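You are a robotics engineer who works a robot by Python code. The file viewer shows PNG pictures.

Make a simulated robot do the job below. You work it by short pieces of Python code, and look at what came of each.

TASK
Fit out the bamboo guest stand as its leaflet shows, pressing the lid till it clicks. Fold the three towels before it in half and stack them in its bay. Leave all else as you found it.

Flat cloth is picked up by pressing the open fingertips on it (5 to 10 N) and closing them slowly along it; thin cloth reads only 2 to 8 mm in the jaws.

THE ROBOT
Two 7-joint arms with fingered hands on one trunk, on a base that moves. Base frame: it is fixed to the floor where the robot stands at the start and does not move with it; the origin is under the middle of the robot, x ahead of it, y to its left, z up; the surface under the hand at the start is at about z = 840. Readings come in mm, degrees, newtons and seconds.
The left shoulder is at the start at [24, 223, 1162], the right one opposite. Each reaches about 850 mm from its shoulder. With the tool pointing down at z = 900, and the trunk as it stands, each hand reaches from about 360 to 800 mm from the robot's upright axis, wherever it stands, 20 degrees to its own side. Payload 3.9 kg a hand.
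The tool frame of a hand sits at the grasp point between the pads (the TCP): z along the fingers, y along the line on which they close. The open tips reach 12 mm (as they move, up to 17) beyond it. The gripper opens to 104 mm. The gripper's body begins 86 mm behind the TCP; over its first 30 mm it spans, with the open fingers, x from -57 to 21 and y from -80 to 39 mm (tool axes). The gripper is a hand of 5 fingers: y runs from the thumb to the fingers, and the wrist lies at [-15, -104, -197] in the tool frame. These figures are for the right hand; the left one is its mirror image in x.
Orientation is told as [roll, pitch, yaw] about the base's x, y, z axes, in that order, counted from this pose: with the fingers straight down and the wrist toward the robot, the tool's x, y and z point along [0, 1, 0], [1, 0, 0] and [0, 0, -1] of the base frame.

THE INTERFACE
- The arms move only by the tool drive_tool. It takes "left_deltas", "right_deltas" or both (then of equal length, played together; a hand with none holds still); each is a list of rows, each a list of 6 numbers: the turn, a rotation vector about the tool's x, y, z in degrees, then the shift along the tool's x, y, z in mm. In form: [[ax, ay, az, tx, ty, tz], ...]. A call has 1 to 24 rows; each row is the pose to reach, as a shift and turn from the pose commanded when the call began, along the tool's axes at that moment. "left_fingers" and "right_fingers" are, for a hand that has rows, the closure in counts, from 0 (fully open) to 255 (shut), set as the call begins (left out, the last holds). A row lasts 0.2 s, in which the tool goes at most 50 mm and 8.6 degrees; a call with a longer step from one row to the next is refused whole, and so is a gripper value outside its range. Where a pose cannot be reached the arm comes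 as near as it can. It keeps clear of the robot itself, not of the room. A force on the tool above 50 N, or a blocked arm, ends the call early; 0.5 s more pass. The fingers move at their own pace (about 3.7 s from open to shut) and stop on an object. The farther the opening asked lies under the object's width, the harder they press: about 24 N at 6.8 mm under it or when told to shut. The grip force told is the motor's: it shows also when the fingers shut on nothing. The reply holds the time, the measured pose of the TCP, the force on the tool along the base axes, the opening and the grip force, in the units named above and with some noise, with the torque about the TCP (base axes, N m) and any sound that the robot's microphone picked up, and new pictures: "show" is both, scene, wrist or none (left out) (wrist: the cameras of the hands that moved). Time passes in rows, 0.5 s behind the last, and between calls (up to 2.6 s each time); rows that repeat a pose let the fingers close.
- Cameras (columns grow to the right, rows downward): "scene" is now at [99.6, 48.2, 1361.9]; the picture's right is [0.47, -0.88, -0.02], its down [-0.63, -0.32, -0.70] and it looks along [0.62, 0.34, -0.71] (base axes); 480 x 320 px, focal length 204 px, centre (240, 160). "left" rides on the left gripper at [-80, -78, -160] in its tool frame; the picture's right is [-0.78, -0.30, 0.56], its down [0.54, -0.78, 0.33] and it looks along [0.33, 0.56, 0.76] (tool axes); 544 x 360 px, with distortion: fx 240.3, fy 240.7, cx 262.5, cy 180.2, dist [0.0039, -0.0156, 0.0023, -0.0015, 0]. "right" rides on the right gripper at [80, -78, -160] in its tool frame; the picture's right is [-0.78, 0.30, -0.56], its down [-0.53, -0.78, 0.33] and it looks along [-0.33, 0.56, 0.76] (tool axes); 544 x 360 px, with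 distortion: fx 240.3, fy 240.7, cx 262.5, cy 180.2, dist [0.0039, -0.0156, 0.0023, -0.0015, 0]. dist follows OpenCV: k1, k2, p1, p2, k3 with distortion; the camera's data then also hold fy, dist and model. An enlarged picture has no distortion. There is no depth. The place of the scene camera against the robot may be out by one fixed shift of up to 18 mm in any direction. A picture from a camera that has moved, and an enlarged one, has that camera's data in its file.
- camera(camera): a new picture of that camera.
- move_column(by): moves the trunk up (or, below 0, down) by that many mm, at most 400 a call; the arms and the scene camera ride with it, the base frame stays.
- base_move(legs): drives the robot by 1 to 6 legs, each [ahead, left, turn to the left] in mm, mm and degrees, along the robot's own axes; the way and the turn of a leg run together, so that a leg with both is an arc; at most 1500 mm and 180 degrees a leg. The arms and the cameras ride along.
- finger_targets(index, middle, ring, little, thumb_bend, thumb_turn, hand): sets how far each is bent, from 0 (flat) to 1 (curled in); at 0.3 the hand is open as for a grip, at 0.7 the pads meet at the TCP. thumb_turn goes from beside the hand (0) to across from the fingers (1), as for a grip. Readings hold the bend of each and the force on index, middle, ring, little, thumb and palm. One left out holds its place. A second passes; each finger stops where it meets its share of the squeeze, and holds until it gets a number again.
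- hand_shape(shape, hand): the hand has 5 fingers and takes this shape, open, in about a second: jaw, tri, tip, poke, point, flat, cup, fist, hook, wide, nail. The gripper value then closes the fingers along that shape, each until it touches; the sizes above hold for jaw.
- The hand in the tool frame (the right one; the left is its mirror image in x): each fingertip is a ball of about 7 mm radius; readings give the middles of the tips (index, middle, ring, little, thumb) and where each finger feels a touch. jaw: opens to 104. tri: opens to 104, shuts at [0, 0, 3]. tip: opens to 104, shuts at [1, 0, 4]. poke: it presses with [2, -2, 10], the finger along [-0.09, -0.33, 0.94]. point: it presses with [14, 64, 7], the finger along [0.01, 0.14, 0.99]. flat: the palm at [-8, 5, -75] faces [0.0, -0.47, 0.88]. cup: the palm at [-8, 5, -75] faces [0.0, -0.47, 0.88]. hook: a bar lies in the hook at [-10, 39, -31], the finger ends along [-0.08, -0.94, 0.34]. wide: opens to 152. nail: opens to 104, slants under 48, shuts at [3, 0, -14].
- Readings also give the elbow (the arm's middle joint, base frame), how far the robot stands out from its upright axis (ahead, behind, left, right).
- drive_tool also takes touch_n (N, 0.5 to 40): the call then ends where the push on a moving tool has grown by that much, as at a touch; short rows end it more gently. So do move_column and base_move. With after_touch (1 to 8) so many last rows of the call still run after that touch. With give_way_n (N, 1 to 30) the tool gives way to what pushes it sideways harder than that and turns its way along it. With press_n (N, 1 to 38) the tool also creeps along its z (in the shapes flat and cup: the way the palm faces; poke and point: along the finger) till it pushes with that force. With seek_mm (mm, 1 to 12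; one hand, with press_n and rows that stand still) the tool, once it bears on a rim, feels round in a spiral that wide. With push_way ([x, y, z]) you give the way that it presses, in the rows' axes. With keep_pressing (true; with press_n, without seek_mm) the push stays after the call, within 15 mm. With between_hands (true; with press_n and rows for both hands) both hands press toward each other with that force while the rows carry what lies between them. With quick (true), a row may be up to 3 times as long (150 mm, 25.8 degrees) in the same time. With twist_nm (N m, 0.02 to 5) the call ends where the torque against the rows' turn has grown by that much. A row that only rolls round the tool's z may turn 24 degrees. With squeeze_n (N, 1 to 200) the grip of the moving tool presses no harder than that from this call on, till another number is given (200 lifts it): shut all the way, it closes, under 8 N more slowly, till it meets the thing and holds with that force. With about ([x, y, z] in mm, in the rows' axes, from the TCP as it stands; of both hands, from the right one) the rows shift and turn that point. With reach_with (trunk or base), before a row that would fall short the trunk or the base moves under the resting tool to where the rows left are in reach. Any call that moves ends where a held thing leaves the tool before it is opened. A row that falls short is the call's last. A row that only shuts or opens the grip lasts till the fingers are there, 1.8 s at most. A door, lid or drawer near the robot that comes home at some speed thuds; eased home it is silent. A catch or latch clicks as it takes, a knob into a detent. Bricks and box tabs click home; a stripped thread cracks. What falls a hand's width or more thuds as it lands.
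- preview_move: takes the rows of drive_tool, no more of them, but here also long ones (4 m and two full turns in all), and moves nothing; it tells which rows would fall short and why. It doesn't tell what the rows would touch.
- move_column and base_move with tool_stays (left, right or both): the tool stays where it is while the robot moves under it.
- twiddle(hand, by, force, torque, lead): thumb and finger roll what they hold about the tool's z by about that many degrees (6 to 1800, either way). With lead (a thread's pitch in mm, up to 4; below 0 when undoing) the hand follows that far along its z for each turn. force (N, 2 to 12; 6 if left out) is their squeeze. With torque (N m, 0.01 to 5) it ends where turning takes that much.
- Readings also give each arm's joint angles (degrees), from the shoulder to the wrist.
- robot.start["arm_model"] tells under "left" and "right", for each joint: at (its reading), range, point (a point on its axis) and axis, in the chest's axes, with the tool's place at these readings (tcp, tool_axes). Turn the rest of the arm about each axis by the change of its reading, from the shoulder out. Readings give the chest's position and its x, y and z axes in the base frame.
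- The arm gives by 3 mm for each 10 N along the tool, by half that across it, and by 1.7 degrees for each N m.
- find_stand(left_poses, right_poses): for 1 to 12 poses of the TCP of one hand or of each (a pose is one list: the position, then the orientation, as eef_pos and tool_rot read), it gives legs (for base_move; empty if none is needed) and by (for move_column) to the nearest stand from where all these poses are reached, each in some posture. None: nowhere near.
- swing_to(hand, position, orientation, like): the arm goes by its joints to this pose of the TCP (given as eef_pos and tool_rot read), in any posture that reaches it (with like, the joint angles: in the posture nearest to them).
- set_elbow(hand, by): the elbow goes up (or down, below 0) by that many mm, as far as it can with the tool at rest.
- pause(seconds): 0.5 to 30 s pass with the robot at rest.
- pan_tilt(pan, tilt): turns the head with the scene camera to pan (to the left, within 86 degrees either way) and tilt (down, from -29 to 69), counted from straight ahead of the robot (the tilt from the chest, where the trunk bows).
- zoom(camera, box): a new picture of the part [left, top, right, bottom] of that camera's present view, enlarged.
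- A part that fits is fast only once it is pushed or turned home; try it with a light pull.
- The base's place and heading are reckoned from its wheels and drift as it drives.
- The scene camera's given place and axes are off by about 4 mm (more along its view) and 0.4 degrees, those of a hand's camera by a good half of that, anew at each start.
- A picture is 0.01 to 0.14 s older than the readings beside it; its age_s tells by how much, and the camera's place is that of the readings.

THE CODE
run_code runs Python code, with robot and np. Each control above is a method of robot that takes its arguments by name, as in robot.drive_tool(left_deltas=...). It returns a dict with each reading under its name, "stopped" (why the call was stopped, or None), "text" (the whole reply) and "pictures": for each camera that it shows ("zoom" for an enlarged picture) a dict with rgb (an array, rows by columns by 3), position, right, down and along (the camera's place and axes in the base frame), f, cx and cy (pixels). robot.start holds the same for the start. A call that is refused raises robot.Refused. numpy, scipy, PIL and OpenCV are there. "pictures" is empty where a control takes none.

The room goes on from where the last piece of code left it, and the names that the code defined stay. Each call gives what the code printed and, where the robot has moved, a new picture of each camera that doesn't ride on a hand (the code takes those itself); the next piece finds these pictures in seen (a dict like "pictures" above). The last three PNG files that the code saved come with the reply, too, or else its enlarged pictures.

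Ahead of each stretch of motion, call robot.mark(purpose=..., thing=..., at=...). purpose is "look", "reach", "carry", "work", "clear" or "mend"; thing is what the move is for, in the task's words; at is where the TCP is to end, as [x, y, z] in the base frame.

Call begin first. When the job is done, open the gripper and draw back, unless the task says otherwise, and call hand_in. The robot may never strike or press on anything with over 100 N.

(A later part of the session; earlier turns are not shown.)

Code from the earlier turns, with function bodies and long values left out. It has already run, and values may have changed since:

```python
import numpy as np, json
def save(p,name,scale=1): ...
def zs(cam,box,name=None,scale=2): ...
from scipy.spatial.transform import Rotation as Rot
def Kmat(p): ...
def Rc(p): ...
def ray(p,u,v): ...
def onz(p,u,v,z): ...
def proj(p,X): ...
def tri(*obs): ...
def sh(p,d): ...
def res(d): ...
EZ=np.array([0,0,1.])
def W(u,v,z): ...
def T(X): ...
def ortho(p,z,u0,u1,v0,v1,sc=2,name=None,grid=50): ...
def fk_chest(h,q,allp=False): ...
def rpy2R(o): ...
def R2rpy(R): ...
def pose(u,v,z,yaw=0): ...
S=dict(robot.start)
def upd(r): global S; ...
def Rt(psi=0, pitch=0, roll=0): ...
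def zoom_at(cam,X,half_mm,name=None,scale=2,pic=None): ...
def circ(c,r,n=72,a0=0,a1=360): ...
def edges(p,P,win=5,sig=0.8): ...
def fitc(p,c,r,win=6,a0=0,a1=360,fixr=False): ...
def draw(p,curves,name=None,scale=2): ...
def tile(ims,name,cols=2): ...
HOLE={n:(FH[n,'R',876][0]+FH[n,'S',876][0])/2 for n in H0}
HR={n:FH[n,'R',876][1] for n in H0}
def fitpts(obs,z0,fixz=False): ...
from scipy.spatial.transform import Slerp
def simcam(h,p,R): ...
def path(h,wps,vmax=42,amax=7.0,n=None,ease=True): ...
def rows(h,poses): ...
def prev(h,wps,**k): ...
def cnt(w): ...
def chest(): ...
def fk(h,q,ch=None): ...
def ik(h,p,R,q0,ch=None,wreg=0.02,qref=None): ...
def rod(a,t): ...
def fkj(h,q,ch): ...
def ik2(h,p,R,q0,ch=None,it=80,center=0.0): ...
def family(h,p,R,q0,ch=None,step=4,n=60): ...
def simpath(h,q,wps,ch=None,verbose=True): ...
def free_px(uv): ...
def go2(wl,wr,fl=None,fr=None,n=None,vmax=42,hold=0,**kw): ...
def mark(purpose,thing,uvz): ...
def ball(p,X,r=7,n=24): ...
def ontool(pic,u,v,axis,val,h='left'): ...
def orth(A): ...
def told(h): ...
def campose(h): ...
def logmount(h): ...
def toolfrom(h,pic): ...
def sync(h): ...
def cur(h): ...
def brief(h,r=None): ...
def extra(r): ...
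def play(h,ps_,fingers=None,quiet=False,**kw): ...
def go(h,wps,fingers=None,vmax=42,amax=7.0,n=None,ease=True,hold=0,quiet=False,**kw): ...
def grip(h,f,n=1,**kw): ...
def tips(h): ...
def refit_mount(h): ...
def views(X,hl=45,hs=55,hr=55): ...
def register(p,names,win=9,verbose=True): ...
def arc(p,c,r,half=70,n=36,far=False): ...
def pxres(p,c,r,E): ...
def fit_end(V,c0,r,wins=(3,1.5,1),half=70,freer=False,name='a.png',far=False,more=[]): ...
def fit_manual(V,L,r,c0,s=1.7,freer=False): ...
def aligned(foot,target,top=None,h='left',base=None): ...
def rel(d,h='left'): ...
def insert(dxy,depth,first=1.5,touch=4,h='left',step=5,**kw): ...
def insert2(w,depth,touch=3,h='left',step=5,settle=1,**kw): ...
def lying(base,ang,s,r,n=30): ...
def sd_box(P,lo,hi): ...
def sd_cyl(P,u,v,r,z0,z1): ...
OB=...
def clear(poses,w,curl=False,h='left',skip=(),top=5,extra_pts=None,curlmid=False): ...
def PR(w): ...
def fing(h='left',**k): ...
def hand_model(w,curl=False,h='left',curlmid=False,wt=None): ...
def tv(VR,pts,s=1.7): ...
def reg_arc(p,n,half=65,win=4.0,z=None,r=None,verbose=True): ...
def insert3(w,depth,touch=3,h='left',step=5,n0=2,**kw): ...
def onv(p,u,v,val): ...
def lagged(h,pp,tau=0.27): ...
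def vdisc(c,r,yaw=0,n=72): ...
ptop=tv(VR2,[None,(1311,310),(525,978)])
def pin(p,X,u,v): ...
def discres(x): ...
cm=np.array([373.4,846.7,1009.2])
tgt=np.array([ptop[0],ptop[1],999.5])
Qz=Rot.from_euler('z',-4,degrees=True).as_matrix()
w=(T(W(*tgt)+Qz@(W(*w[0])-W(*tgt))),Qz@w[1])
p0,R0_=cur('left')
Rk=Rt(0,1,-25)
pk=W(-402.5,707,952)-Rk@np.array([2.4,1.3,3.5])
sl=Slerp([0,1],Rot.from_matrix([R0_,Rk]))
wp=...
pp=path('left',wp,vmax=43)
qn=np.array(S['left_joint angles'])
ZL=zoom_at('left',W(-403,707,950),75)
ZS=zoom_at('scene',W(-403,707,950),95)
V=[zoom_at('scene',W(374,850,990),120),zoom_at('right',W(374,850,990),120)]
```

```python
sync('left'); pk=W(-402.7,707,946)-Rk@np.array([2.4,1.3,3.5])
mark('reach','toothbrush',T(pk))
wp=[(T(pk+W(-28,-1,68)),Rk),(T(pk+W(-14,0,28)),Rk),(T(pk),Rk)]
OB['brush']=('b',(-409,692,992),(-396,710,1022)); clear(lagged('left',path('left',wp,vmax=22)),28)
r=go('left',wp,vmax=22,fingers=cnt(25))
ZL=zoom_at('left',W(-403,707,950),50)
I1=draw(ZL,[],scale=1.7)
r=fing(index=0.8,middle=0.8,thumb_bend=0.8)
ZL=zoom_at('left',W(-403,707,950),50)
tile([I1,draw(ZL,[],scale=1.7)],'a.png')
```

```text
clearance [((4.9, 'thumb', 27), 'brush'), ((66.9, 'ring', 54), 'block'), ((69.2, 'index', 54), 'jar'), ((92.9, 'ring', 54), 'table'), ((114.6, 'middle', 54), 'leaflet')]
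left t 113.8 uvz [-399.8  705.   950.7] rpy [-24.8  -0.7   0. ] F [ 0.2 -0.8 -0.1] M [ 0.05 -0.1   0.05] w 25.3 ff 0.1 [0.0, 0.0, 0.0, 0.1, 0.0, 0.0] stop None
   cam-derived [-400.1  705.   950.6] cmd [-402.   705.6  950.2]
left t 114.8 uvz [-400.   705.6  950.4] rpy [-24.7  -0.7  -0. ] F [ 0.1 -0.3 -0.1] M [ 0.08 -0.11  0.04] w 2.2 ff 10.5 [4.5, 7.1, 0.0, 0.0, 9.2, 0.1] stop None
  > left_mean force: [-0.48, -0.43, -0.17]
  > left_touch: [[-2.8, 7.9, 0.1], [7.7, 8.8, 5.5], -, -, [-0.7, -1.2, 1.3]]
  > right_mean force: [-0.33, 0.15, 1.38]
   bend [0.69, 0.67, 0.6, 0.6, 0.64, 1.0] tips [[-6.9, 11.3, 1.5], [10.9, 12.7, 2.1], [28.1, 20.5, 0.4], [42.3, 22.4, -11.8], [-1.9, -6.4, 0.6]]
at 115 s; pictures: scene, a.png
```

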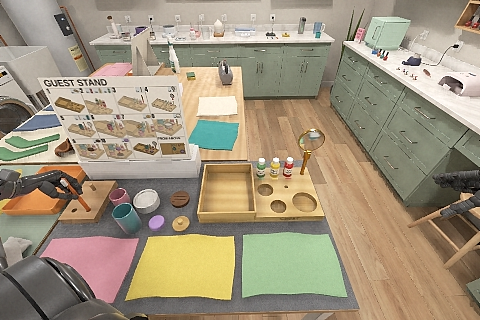

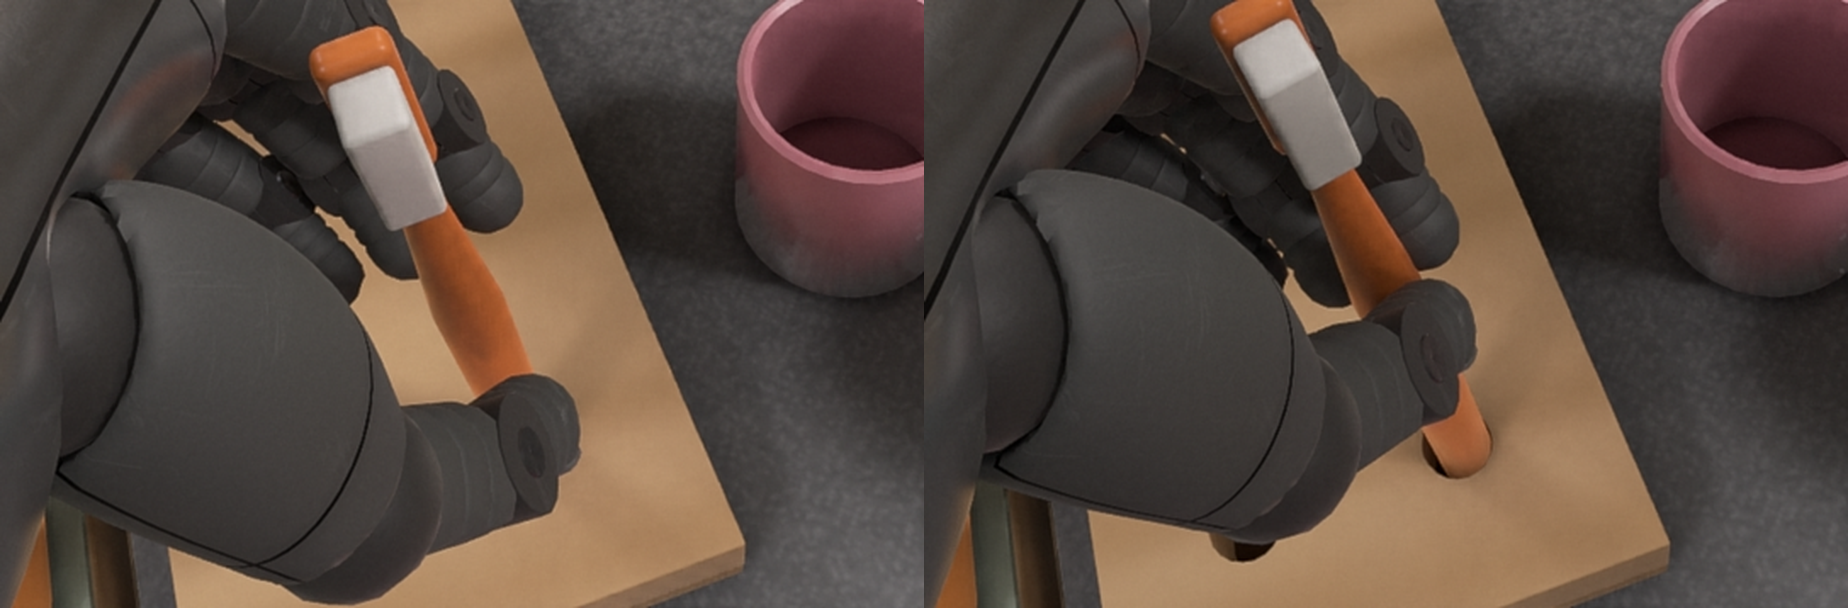

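```python
sync('left'); p0,R0_=cur('left'); foot_t=R0_.T@(W(-402.7,706,846)-p0)
Rk2=Rt(5,2,-25); pf=W(*HOLE['brush'][:2],892)-Rk2@foot_t+W(1.5,1,0)
wp=[(T(p0+W(0,0,50)),R0_),((-385,720,1055),R0_),((-290,750,1075),R0_),((-30,785,1060),Rk2),((230,778,1050),Rk2),(T(pf+W(-8,0,25)),Rk2),(T(pf),Rk2)]
held=np.array([[*(foot_t+R0_.T@EZ*s_),7] for s_ in range(7,180,7)])
pp=path('left',wp,vmax=42); print(len(pp)); clear(lagged('left',pp)[14:],14,skip=('brush',),extra_pts=held)
q=simpath('left',np.array(S['left_joint angles']),[(tuple(np.round(a).tolist()),b) for a,b in wp])
```

```text
21
clearance [((17.4, 'held', 110), 'deck'), ((31.8, 'held', 0), 'block'), ((38.0, 'index', 110), 'mirror'), ((43.1, 'held', 89), 'yellow'), ((43.6, 'held', 110), 'red')]
    (-400.0, 706.0, 1000.0) [-19.  47.  77.  74.  71. -91. -20.] err 0.0 elbow [-314.  380. 1068.]
    (-385, 720, 1055) [-19.  51.  77.  77.  72. -95. -13.] err 0.0 elbow [-324.  395. 1086.]
    (-290, 750, 1075) [-14.  50.  66.  93.  70. -92.   4.] err 0.0 elbow [-310.  406. 1073.]
    (-30, 785, 1060) [  4.  48.  21. 118.  45. -83.  49.] err 0.0 elbow [-260.  465. 1053.]
    (230, 778, 1050) [ 38.  24. -24. 108.  15. -92.  69.] err 0.0 elbow [ -75.  550. 1039.]
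    (294.0, 783.0, 1021.0) [ 41.  16. -30.  97.   9. -87.  71.] err 0.0 elbow [ -28.  548. 1038.]
    (302.0, 783.0, 996.0) [ 39.  16. -31.  94.   7. -83.  72.] err 0.0 elbow [ -27.  540. 1031.]
at 115 s; pictures: none, as the robot has not moved
```

```python
mark('carry','toothbrush',T(pf))
r=go('left',wp,vmax=42); print(S['left_joint angles'],T(S['left_elbow']))
V=views((298,784,970),75,110,110); V2=views((298,784,885),25,40,35)
tile([draw(p,[],scale=1.7) for p in V],'a.png'); tile([draw(p,[],scale=1.7) for p in V2],'b.png')
```

```text
left t 120.2 uvz [301.6 783.8 999. ] rpy [-25.   -2.2   4.9] F [ 0.2 -0.7 -0.6] M [ 0.04 -0.13  0.04] w 2.2 ff 9.7 [4.9, 6.4, 0.0, 0.0, 9.3, 0.0] stop None
   cam-derived [301.4 783.8 998.9] cmd [302.2 783.  996.2]
  > left_touch: [[-2.2, 8.2, 0.8], [6.9, 9.1, 3.9], -, -, [-1.2, 0.4, 1.3]]
[39.3, 15.9, -30.9, 95.2, 6.9, -83.7, 72.3] [ -28.9  542.  1032. ]
at 120 s; pictures: scene, a.png, b.png
```

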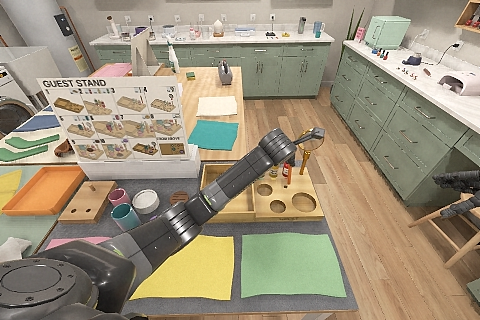

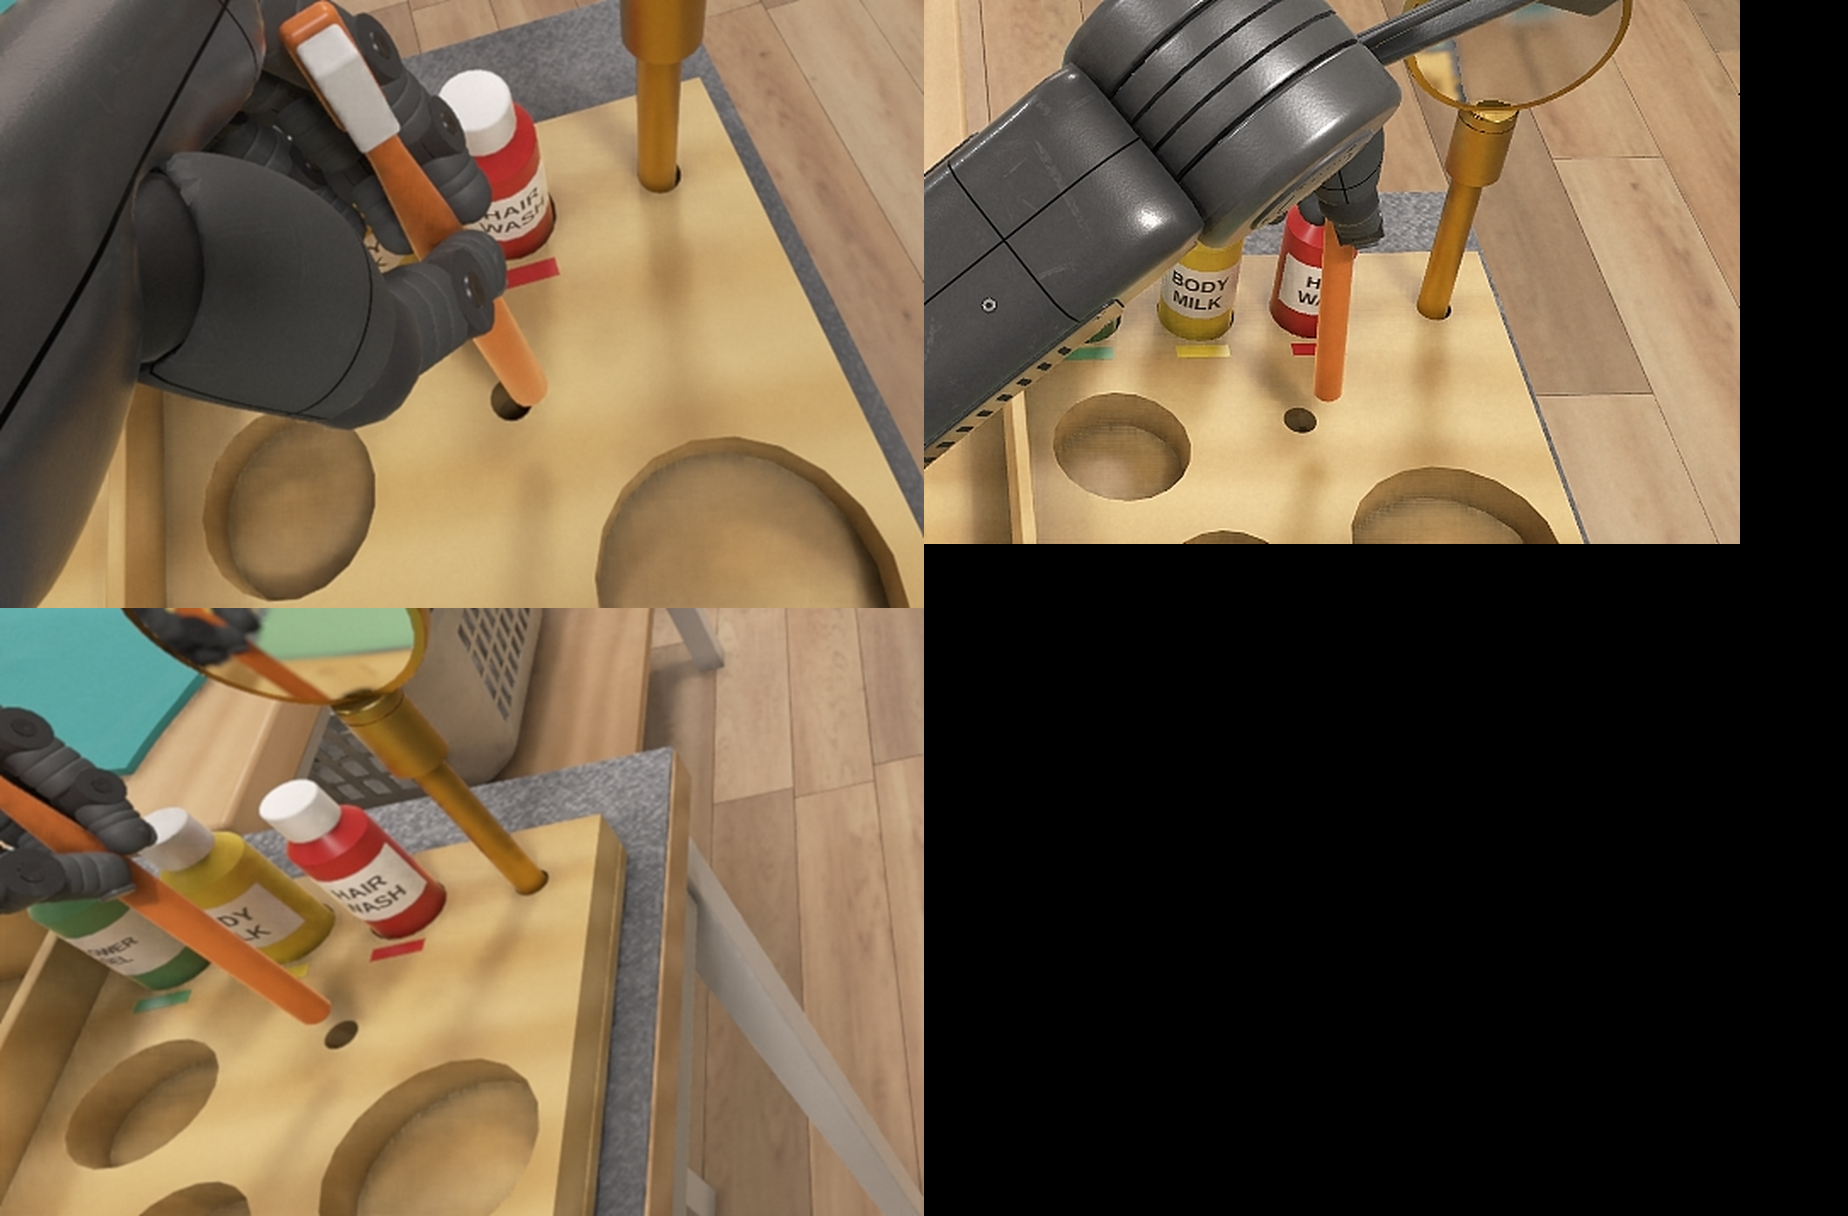

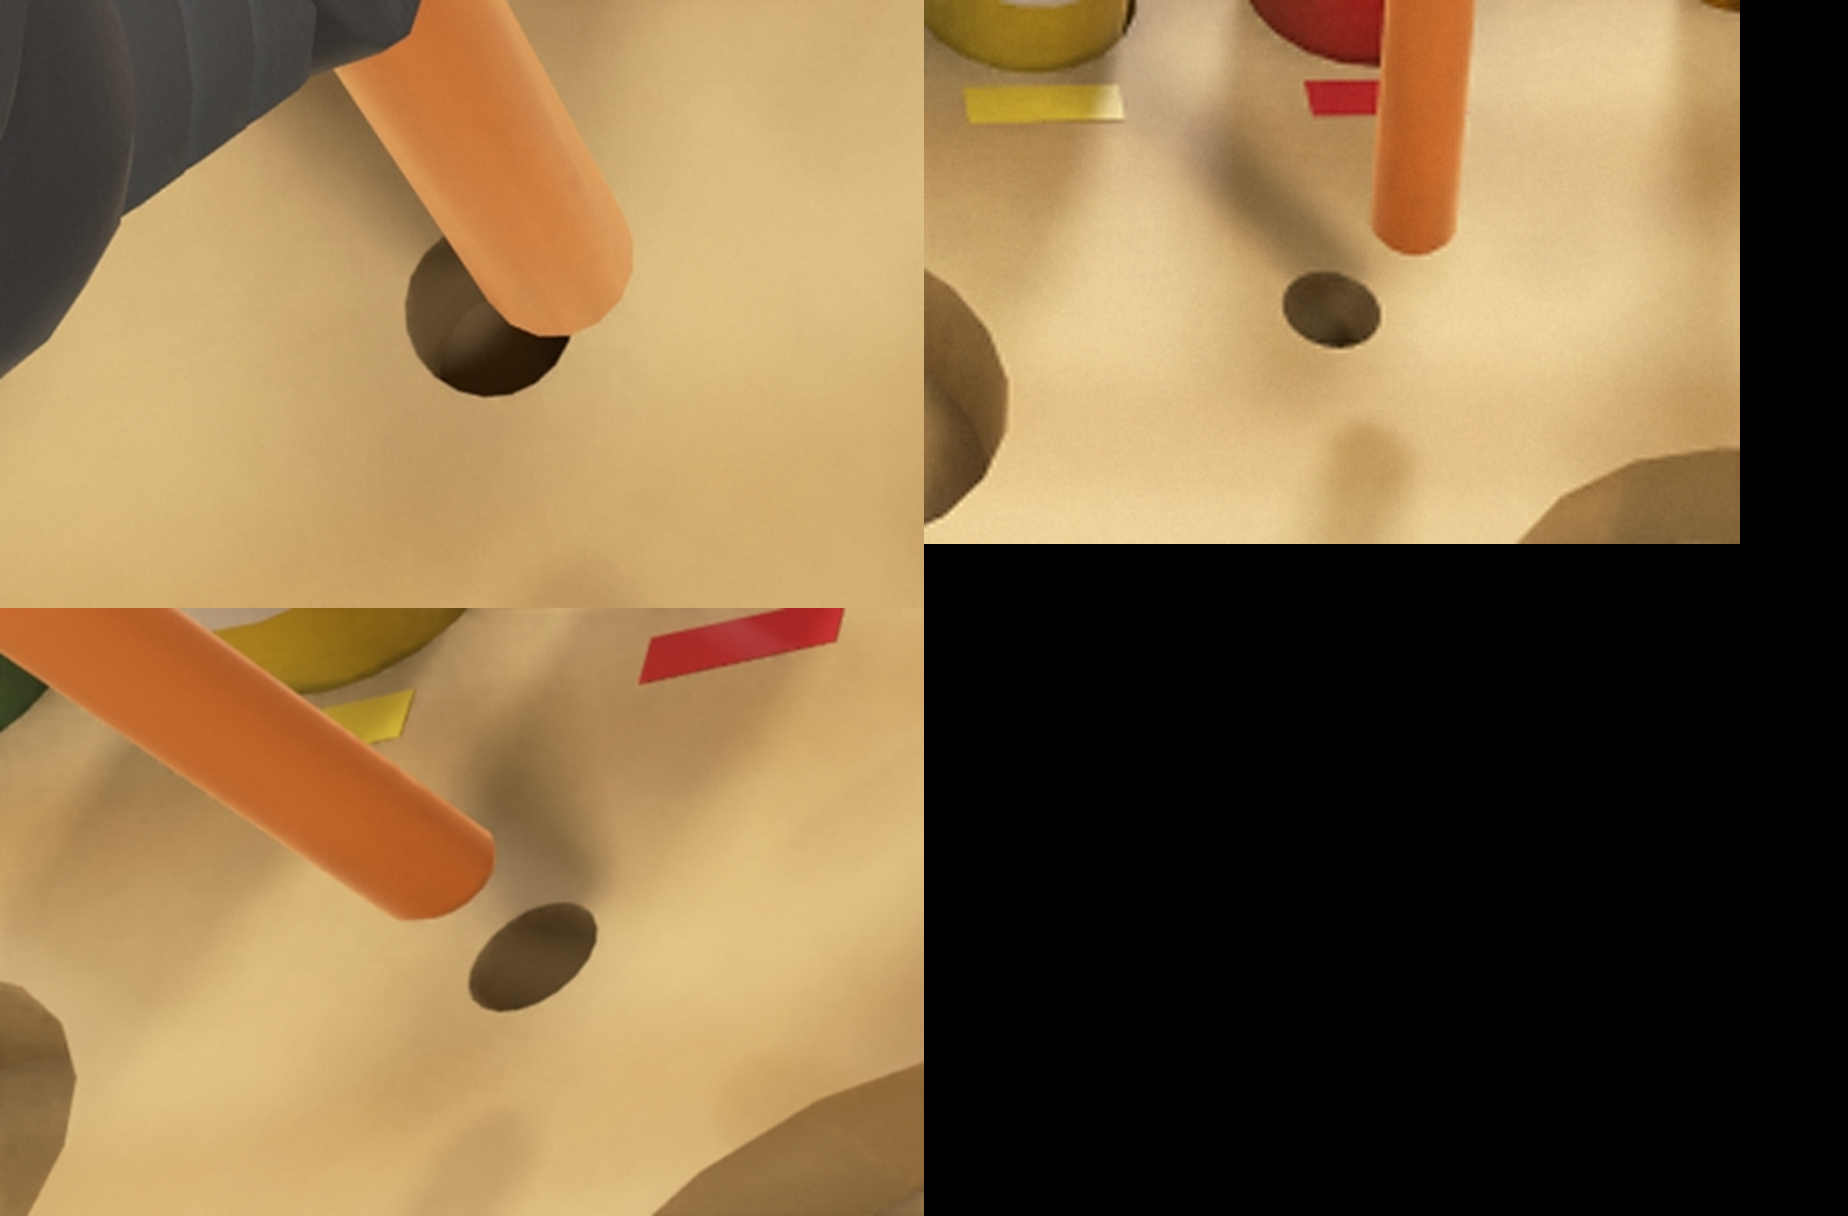

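```python
VR2=[reg_arc(p,'brush',half=h_) for p,h_ in zip(V2,(55,150,150))]; VR=[reg_arc(p,'brush',half=h_) for p,h_ in zip(V,(55,150,150))]
c=fit_manual(VR2,[[(632,255),(620,305),(575,333),(525,332),(497,308)],[(1373,228),(1390,249),(1420,255),(1450,240)],[(494,850),(480,888),(445,913),(405,919)]],6,(305,783,895))
c,r_=fit_end(VR2,c,6,wins=(0.8,0.5),half=80,freer=True,more=[circ(HOLE['brush'],HR['brush'])]); print(HOLE['brush']-c)
def axis_from(VR,L,s=1.7):
    offs=[(0,0),(924,0),(0,608)]; N=[]
    for p,l,o in zip(VR,L,offs):
        if not l: continue
        ns=[]
        for a,b in l:
            d1=ray(p,(a[0]-o[0])/s,(a[1]-o[1])/s)[1]; d2=ray(p,(b[0]-o[0])/s,(b[1]-o[1])/s)[1]; n=np.cross(d1,d2); ns.append(n/np.linalg.norm(n))
        N+=ns
    a=np.linalg.svd(np.array(N))[2][-1]; a*=np.sign(a[2]); print('axis',T(a)*100,np.array(N)@a*100); return T(a)
ax=axis_from(VR2,[[((497,308),(335,70)),((625,225),(505,0))],[((1373,220),(1385,0)),((1456,228),(1474,0))],[((400,917),(0,652)),((488,830),(172,608))]])
p_,R_=toolfrom('left',campose('left')); g=T(p_+R_@np.array([2,4,2.5]))-[2,1,0]; print('grip',g,(g-c)/(g-c)[2]*100)
```

```text
reg brush [1.4 0.9] 0.03
    reg brush [ 0.8 -0.3] 0.21
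    reg brush [ 1.7 -2.2] 0.19
    reg brush [1.5 1.2] 0.05
    reg brush [ 1. -0.] 0.2
    reg brush [ 1.6 -2. ] 0.07
manual [305.4 780.1 900.8   6. ] 0.21
end [305.5 780.1 900.5] r 5.94 res [0.08, 0.13, 0.18]
[ -7.2   4.4 -24.5]
axis [-9.1  8.5 99.2] [-0.2 -1.2  0.8  0.1  0.4  0.3]
grip [298.3 786.8 995.9] [ -7.5   7.  100. ]
at 120 s; pictures: a.png
```

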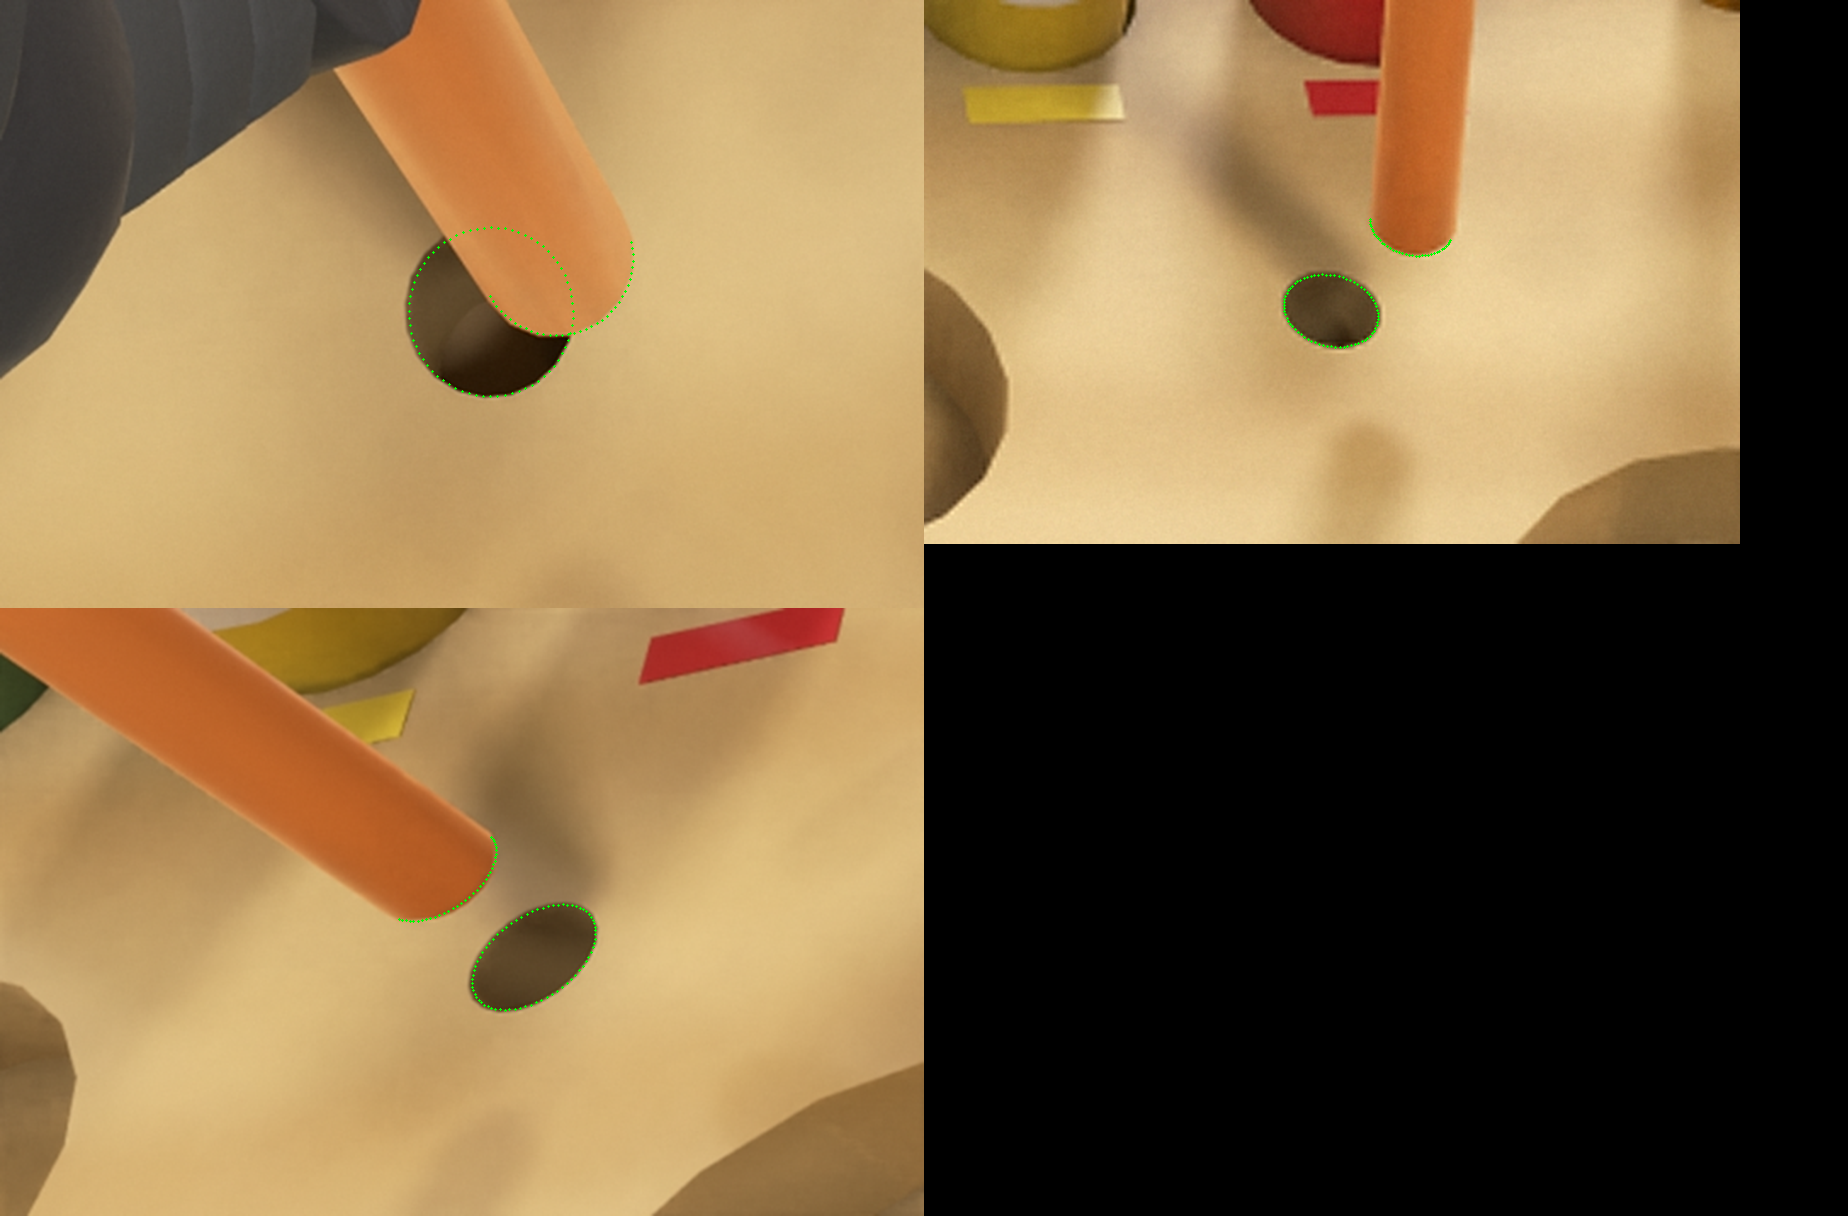

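```python
d=T(onz(VR[0],329/1.7,6/1.7,1071))-T(onz(VR[0],286/1.7,31/1.7,1071)); yw=np.degrees(np.arctan2(d[1],d[0])); print('head yaw',yw)
sync('left'); tgt=np.array([*HOLE['brush'][:2],881.5]); w=aligned(c,tgt,top=c+[-8.4,7.8,100])
Qz=Rot.from_euler('z',np.clip(-yw,-12,12),degrees=True).as_matrix(); w=(T(W(*tgt)+Qz@(W(*w[0])-W(*tgt))),Qz@w[1]); print(w[0])
clear([(W(*w[0])-EZ*27,w[1])],26,skip=('brush',))
mark('carry','toothbrush',w[0])
r=go('left',[w],vmax=10,amax=4)
V2=views((298,784,885),25,40,35); VR2=[sh(p,-o) for p,o in zip(V2,[W(1.4,0.9,0),W(.9,-.1,0),W(1.7,-2.1,0)])]
tile([draw(p,[circ(HOLE['brush'],HR['brush'],24)],scale=1.7) for p in VR2],'a.png')
```

```text
head yaw 18.997446347497004
[301.6 779.7 979.8]
clearance [((14.9, 'ring', 0), 'yellow'), ((21.2, 'middle', 0), 'red'), ((33.8, 'index', 0), 'mirror'), ((35.1, 'little', 0), 'green'), ((60.0, 'index', 0), 'post')]
left t 121.5 uvz [302.5 780.  979.9] rpy [-21.   -6.8  -7.2] F [-0.  -0.7 -0.1] M [ 0.02 -0.09  0.03] w 2.2 ff 10.0 [4.9, 6.3, 0.0, 0.0, 9.3, 0.0] stop None
   cam-derived [302.4 780.  979.7] cmd [301.6 779.7 979.8]
  > left_touch: [[-2.7, 8.0, 1.4], [6.8, 9.1, 3.5], -, -, [-1.4, 0.2, 0.1]]
at 121 s; pictures: scene, a.png
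```

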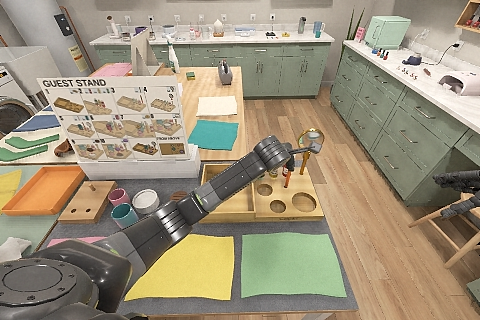

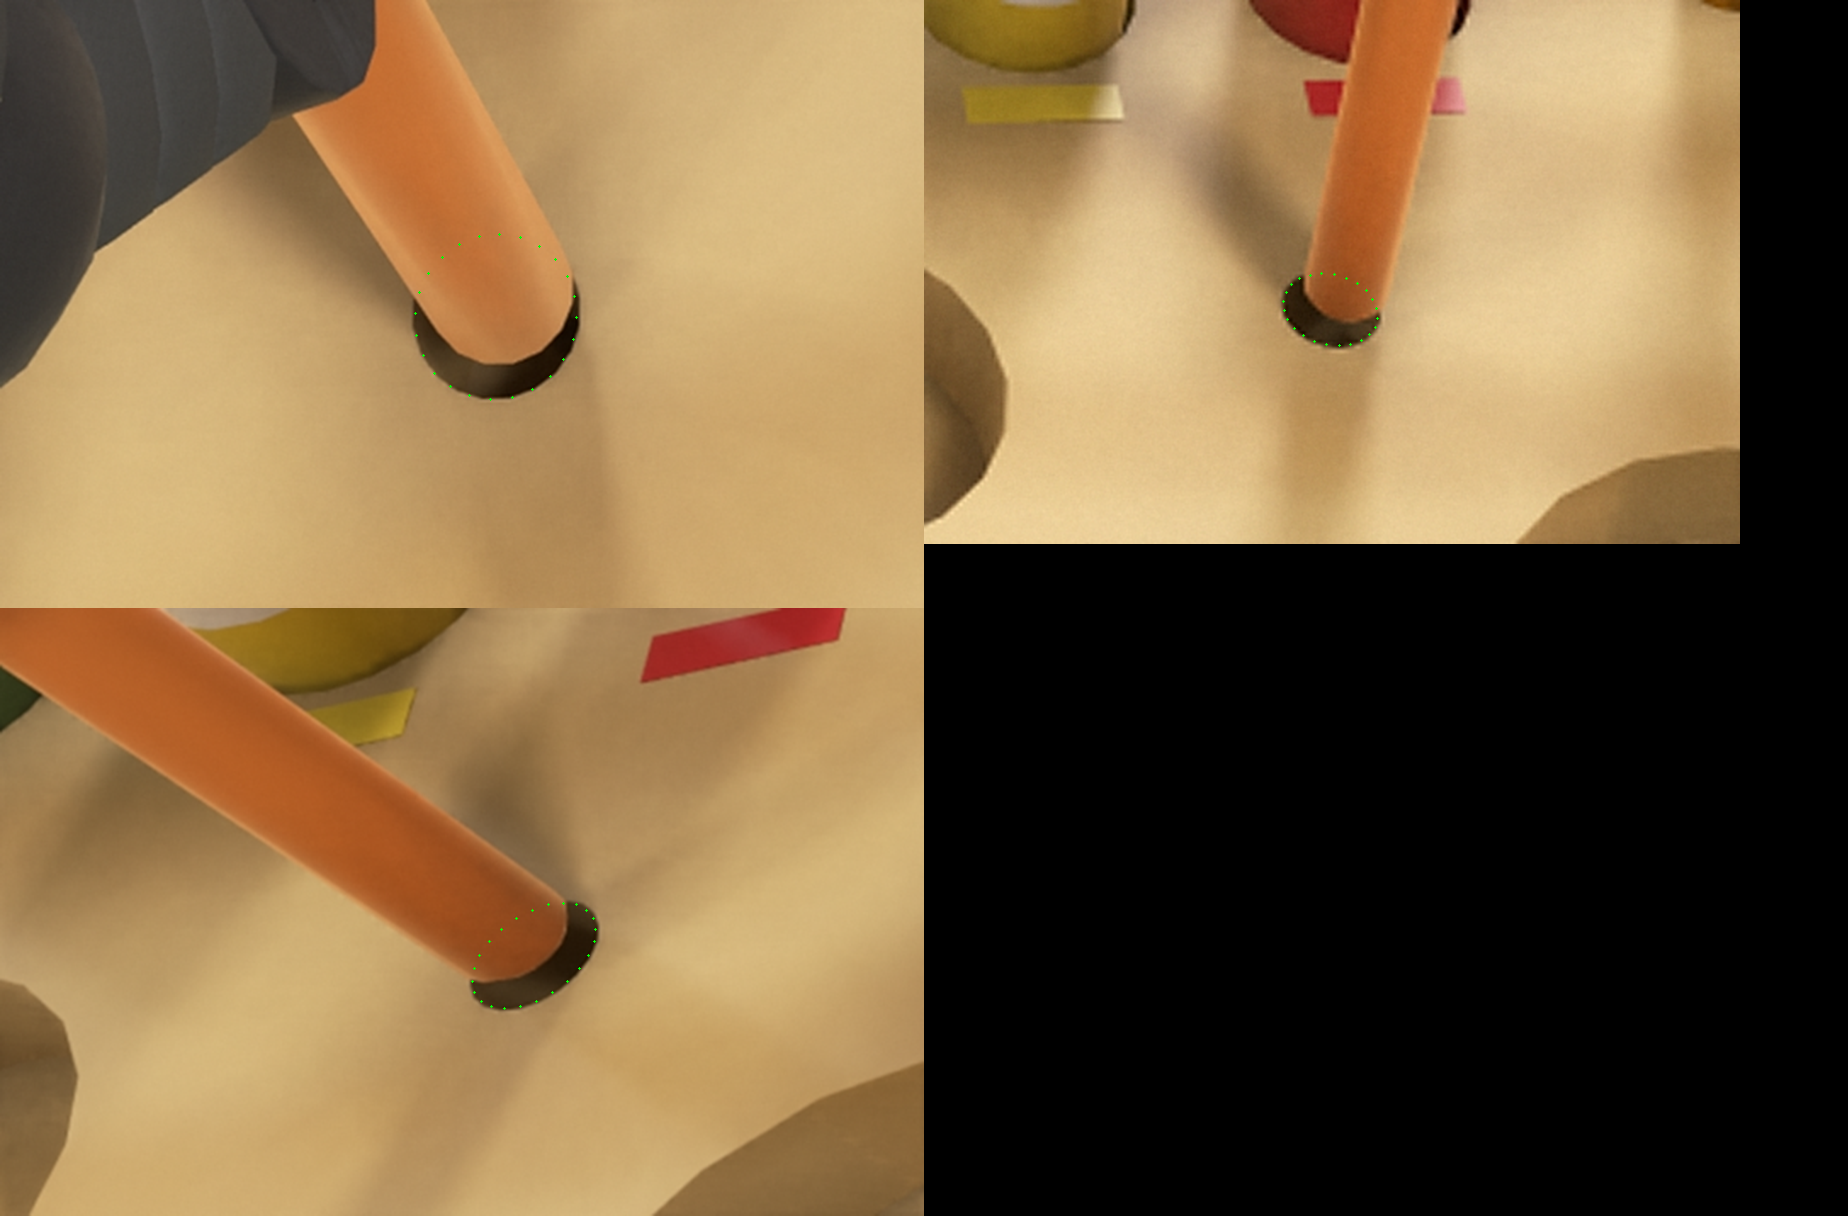

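```python
c,r_=fit_end(VR2,[*(HOLE['brush'][:2]+[0.8,0.2]),881.3],5.95,wins=(1,0.5),half=80,name=None); d=HOLE['brush']-c; print(d)
sync('left'); mark('carry','toothbrush',rel((d[0],d[1],-26))[0])
r=insert2(rel((d[0],d[1],-1)),30,touch=3.5,settle=0)
V=views((298,784,950),75,110,110); tile([draw(p,[],scale=1.2) for p in V],'a.png',3)
```

```text
end [299.7 784.  881. ] r 5.95 res [0.07, 0.09, 0.11]
[-1.4  0.5 -5. ]
left t 123.7 uvz [301.3 781.  954. ] rpy [-21.1  -7.   -7.2] F [ 0.1 -0.7  1. ] M [ 0.04 -0.1   0.04] w 2.0 ff 10.9 [5.5, 6.8, 0.0, 0.1, 9.8, 0.0] stop stopped in row 7 (left hand): the force on the tool changed by as much as was asked; the commanded pose now lies on the row's line, as far along as the tool got
   cam-derived [301.2 780.7 953.9] cmd [301.2 780.7 953.9]
  > left_touch: [[-3.4, 9.2, 1.1], [7.1, 9.0, 4.7], -, -, [-1.3, 0.5, 1.5]]
  > stopped in row 7 (left hand): the force on the tool changed by as much as was asked; the commanded pose now lies on the row's line, as far along as the tool got
at 124 s; pictures: scene, a.png
```

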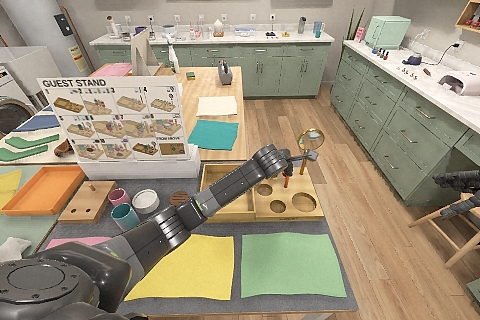

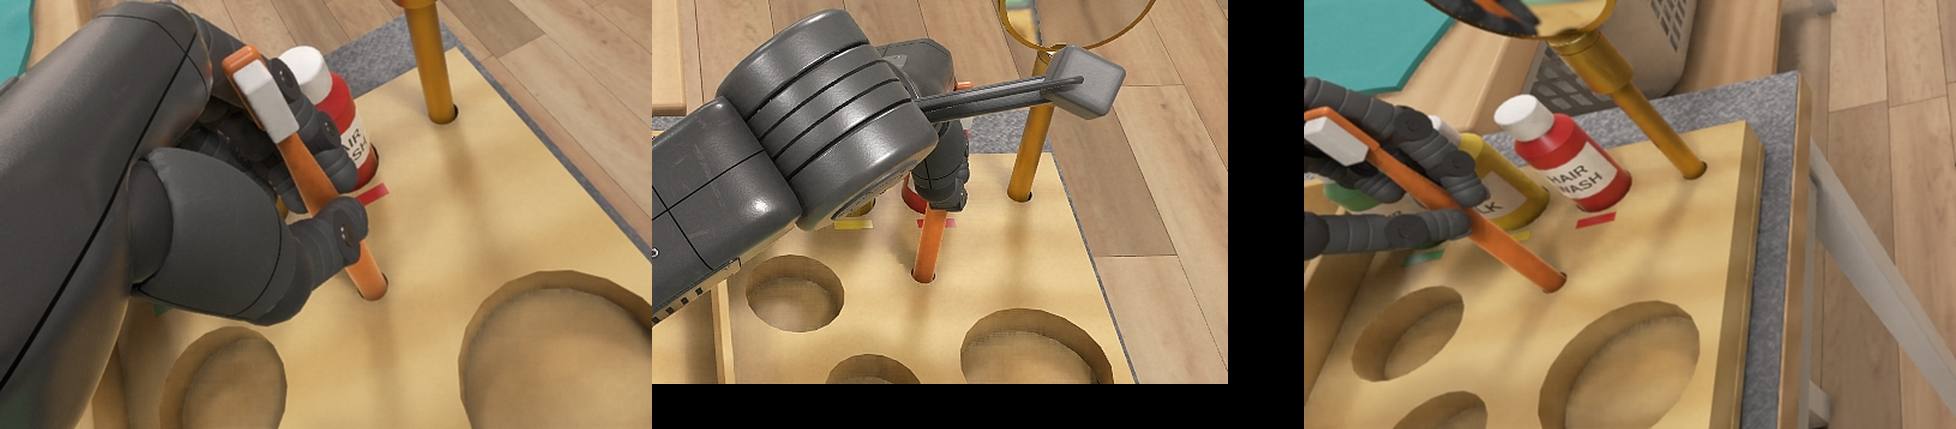

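```python
OB['brush']=('c',298.3,784.5,6,854,1000); OB['brushhead']=('b',(292,769,1000),(305,788,1030))
mark('clear','toothbrush',(260,770,1050))
r=fing(index=0.585,middle=0.585,thumb_bend=0.57); sync('left')
Rtu=Rt(15,1); ptu=W(-241,658,921)-Rtu@np.array([2.5,0.5,3.5])
p0,R0_=cur('left'); sl=Slerp([0,1],Rot.from_matrix([R0_,Rtu]))
wp=[(T(p0+W(-22,-1,38)),R0_),((225,775,1030),sl(0.1).as_matrix()),((-20,755,1030),sl(0.6).as_matrix()),((-190,690,1010),sl(0.95).as_matrix()),(T(ptu+EZ*55),Rtu)]
pp=path('left',wp,vmax=40); print(len(pp)); lg=lagged('left',pp); clear(lg[:25],32); clear(lg[25:],74)
q=simpath('left',np.array(S['left_joint angles']),[(tuple(np.round(a).tolist()),b) for a,b in wp+[(T(ptu),Rtu)]])
```

```text
left t 124.8 uvz [300.4 780.3 953.9] rpy [-20.5  -6.9  -7.3] F [ 0.2 -0.7 -0.3] M [ 0.04 -0.11  0.04] w 32.8 ff 0.0 [0.0, 0.0, 0.0, 0.0, 0.1, 0.0] stop None
  > left_mean force: [-0.53, -0.4, 0.08]
  > right_mean force: [-0.34, 0.16, 1.38]
   bend [0.58, 0.58, 0.6, 0.6, 0.57, 1.0] tips [[-6.3, 22.1, 3.5], [11.6, 23.4, 3.0], [28.1, 20.5, 0.4], [42.3, 22.4, -11.8], [2.6, -24.4, 2.0]]
17
clearance [((-0.3, 'palm', 0), 'brushhead'), ((3.8, 'index', 10), 'brush'), ((13.1, 'ring', 0), 'yellow'), ((19.9, 'middle', 0), 'red'), ((32.8, 'index', 0), 'mirror')]
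clearance [((33.3, 'thumb', 79), 'tumbler'), ((58.9, 'ring', 0), 'green'), ((65.4, 'middle', 79), 'jar'), ((68.7, 'middle', 31), 'leaflet2'), ((69.3, 'index', 0), 'brushhead')]
    (278.0, 779.0, 992.0) [ 37.  24. -32. 100.  14. -77.  62.] err 0.0 elbow [ -70.  546. 1034.]
    (225, 775, 1030) [ 37.  30. -28. 108.  19. -86.  61.] err 0.0 elbow [-102.  554. 1046.]
    (-20, 755, 1030) [  6.  58.   2. 125.  36. -89.  62.] err 0.0 elbow [-285.  484. 1100.]
    (-190, 690, 1010) [-33.  47.  47. 131.  38. -88.  44.] err 0.0 elbow [-329.  345. 1084.]
    (-238.0, 658.0, 979.0) [-41.  37.  54. 130.  37. -81.  35.] err 0.0 elbow [-320.  281. 1072.]
    (-238.0, 658.0, 924.0) [-41.  33.  46. 126.  31. -72.  35.] err 0.0 elbow [-306.  265. 1057.]
at 125 s; pictures: scene
```

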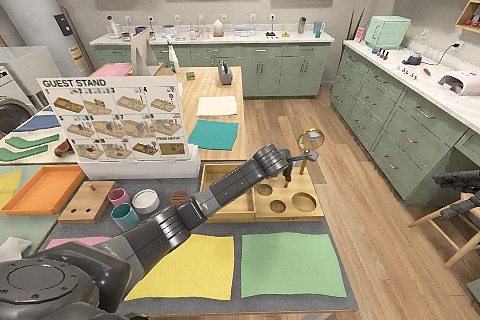

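```python
wp[0]=(T(p0+W(-28,-1,36)),R0_)
mark('reach','tumbler',wp[-1][0])
r=go('left',wp,vmax=40,fingers=cnt(74)); print(S['left_joint angles'],T(S['left_elbow']),S['left_fingertips'])
ZL=zoom_at('left',W(-241,658,900),75); ZS=zoom_at('scene',W(-241,680,900),95)
V=[zoom_at('scene',W(300,800,960),130),zoom_at('right',W(300,800,960),120)]
tile([draw(p,[circ((-241,658,z),28.5) for z in (840,935)],scale=1.7) for p in (ZL,ZS)]+[draw(p,[],scale=1.7) for p in V],'a.png')
```

```text
left t 129.2 uvz [-237.8  658.   978.5] rpy [-0.1 -0.8 15. ] F [ 0.2 -0.3  0. ] M [ 0.05 -0.02  0.02] w 75.0 ff 0.0 [0.0, 0.0, 0.0, 0.0, 0.0, 0.1] stop None
   cam-derived [-237.5  658.   978.2] cmd [-238.4  658.1  979.5]
[-39.5, 36.9, 53.3, 130.7, 36.6, -82.4, 34.9] [-319.1  284.4 1065. ] [[-5.9, 42.8, 4.6], [11.4, 43.0, 4.2], [27.9, 44.5, 0.5], [42.1, 45.0, -13.6], [-0.8, -45.2, 2.9]]
at 129 s; pictures: scene, a.png
```

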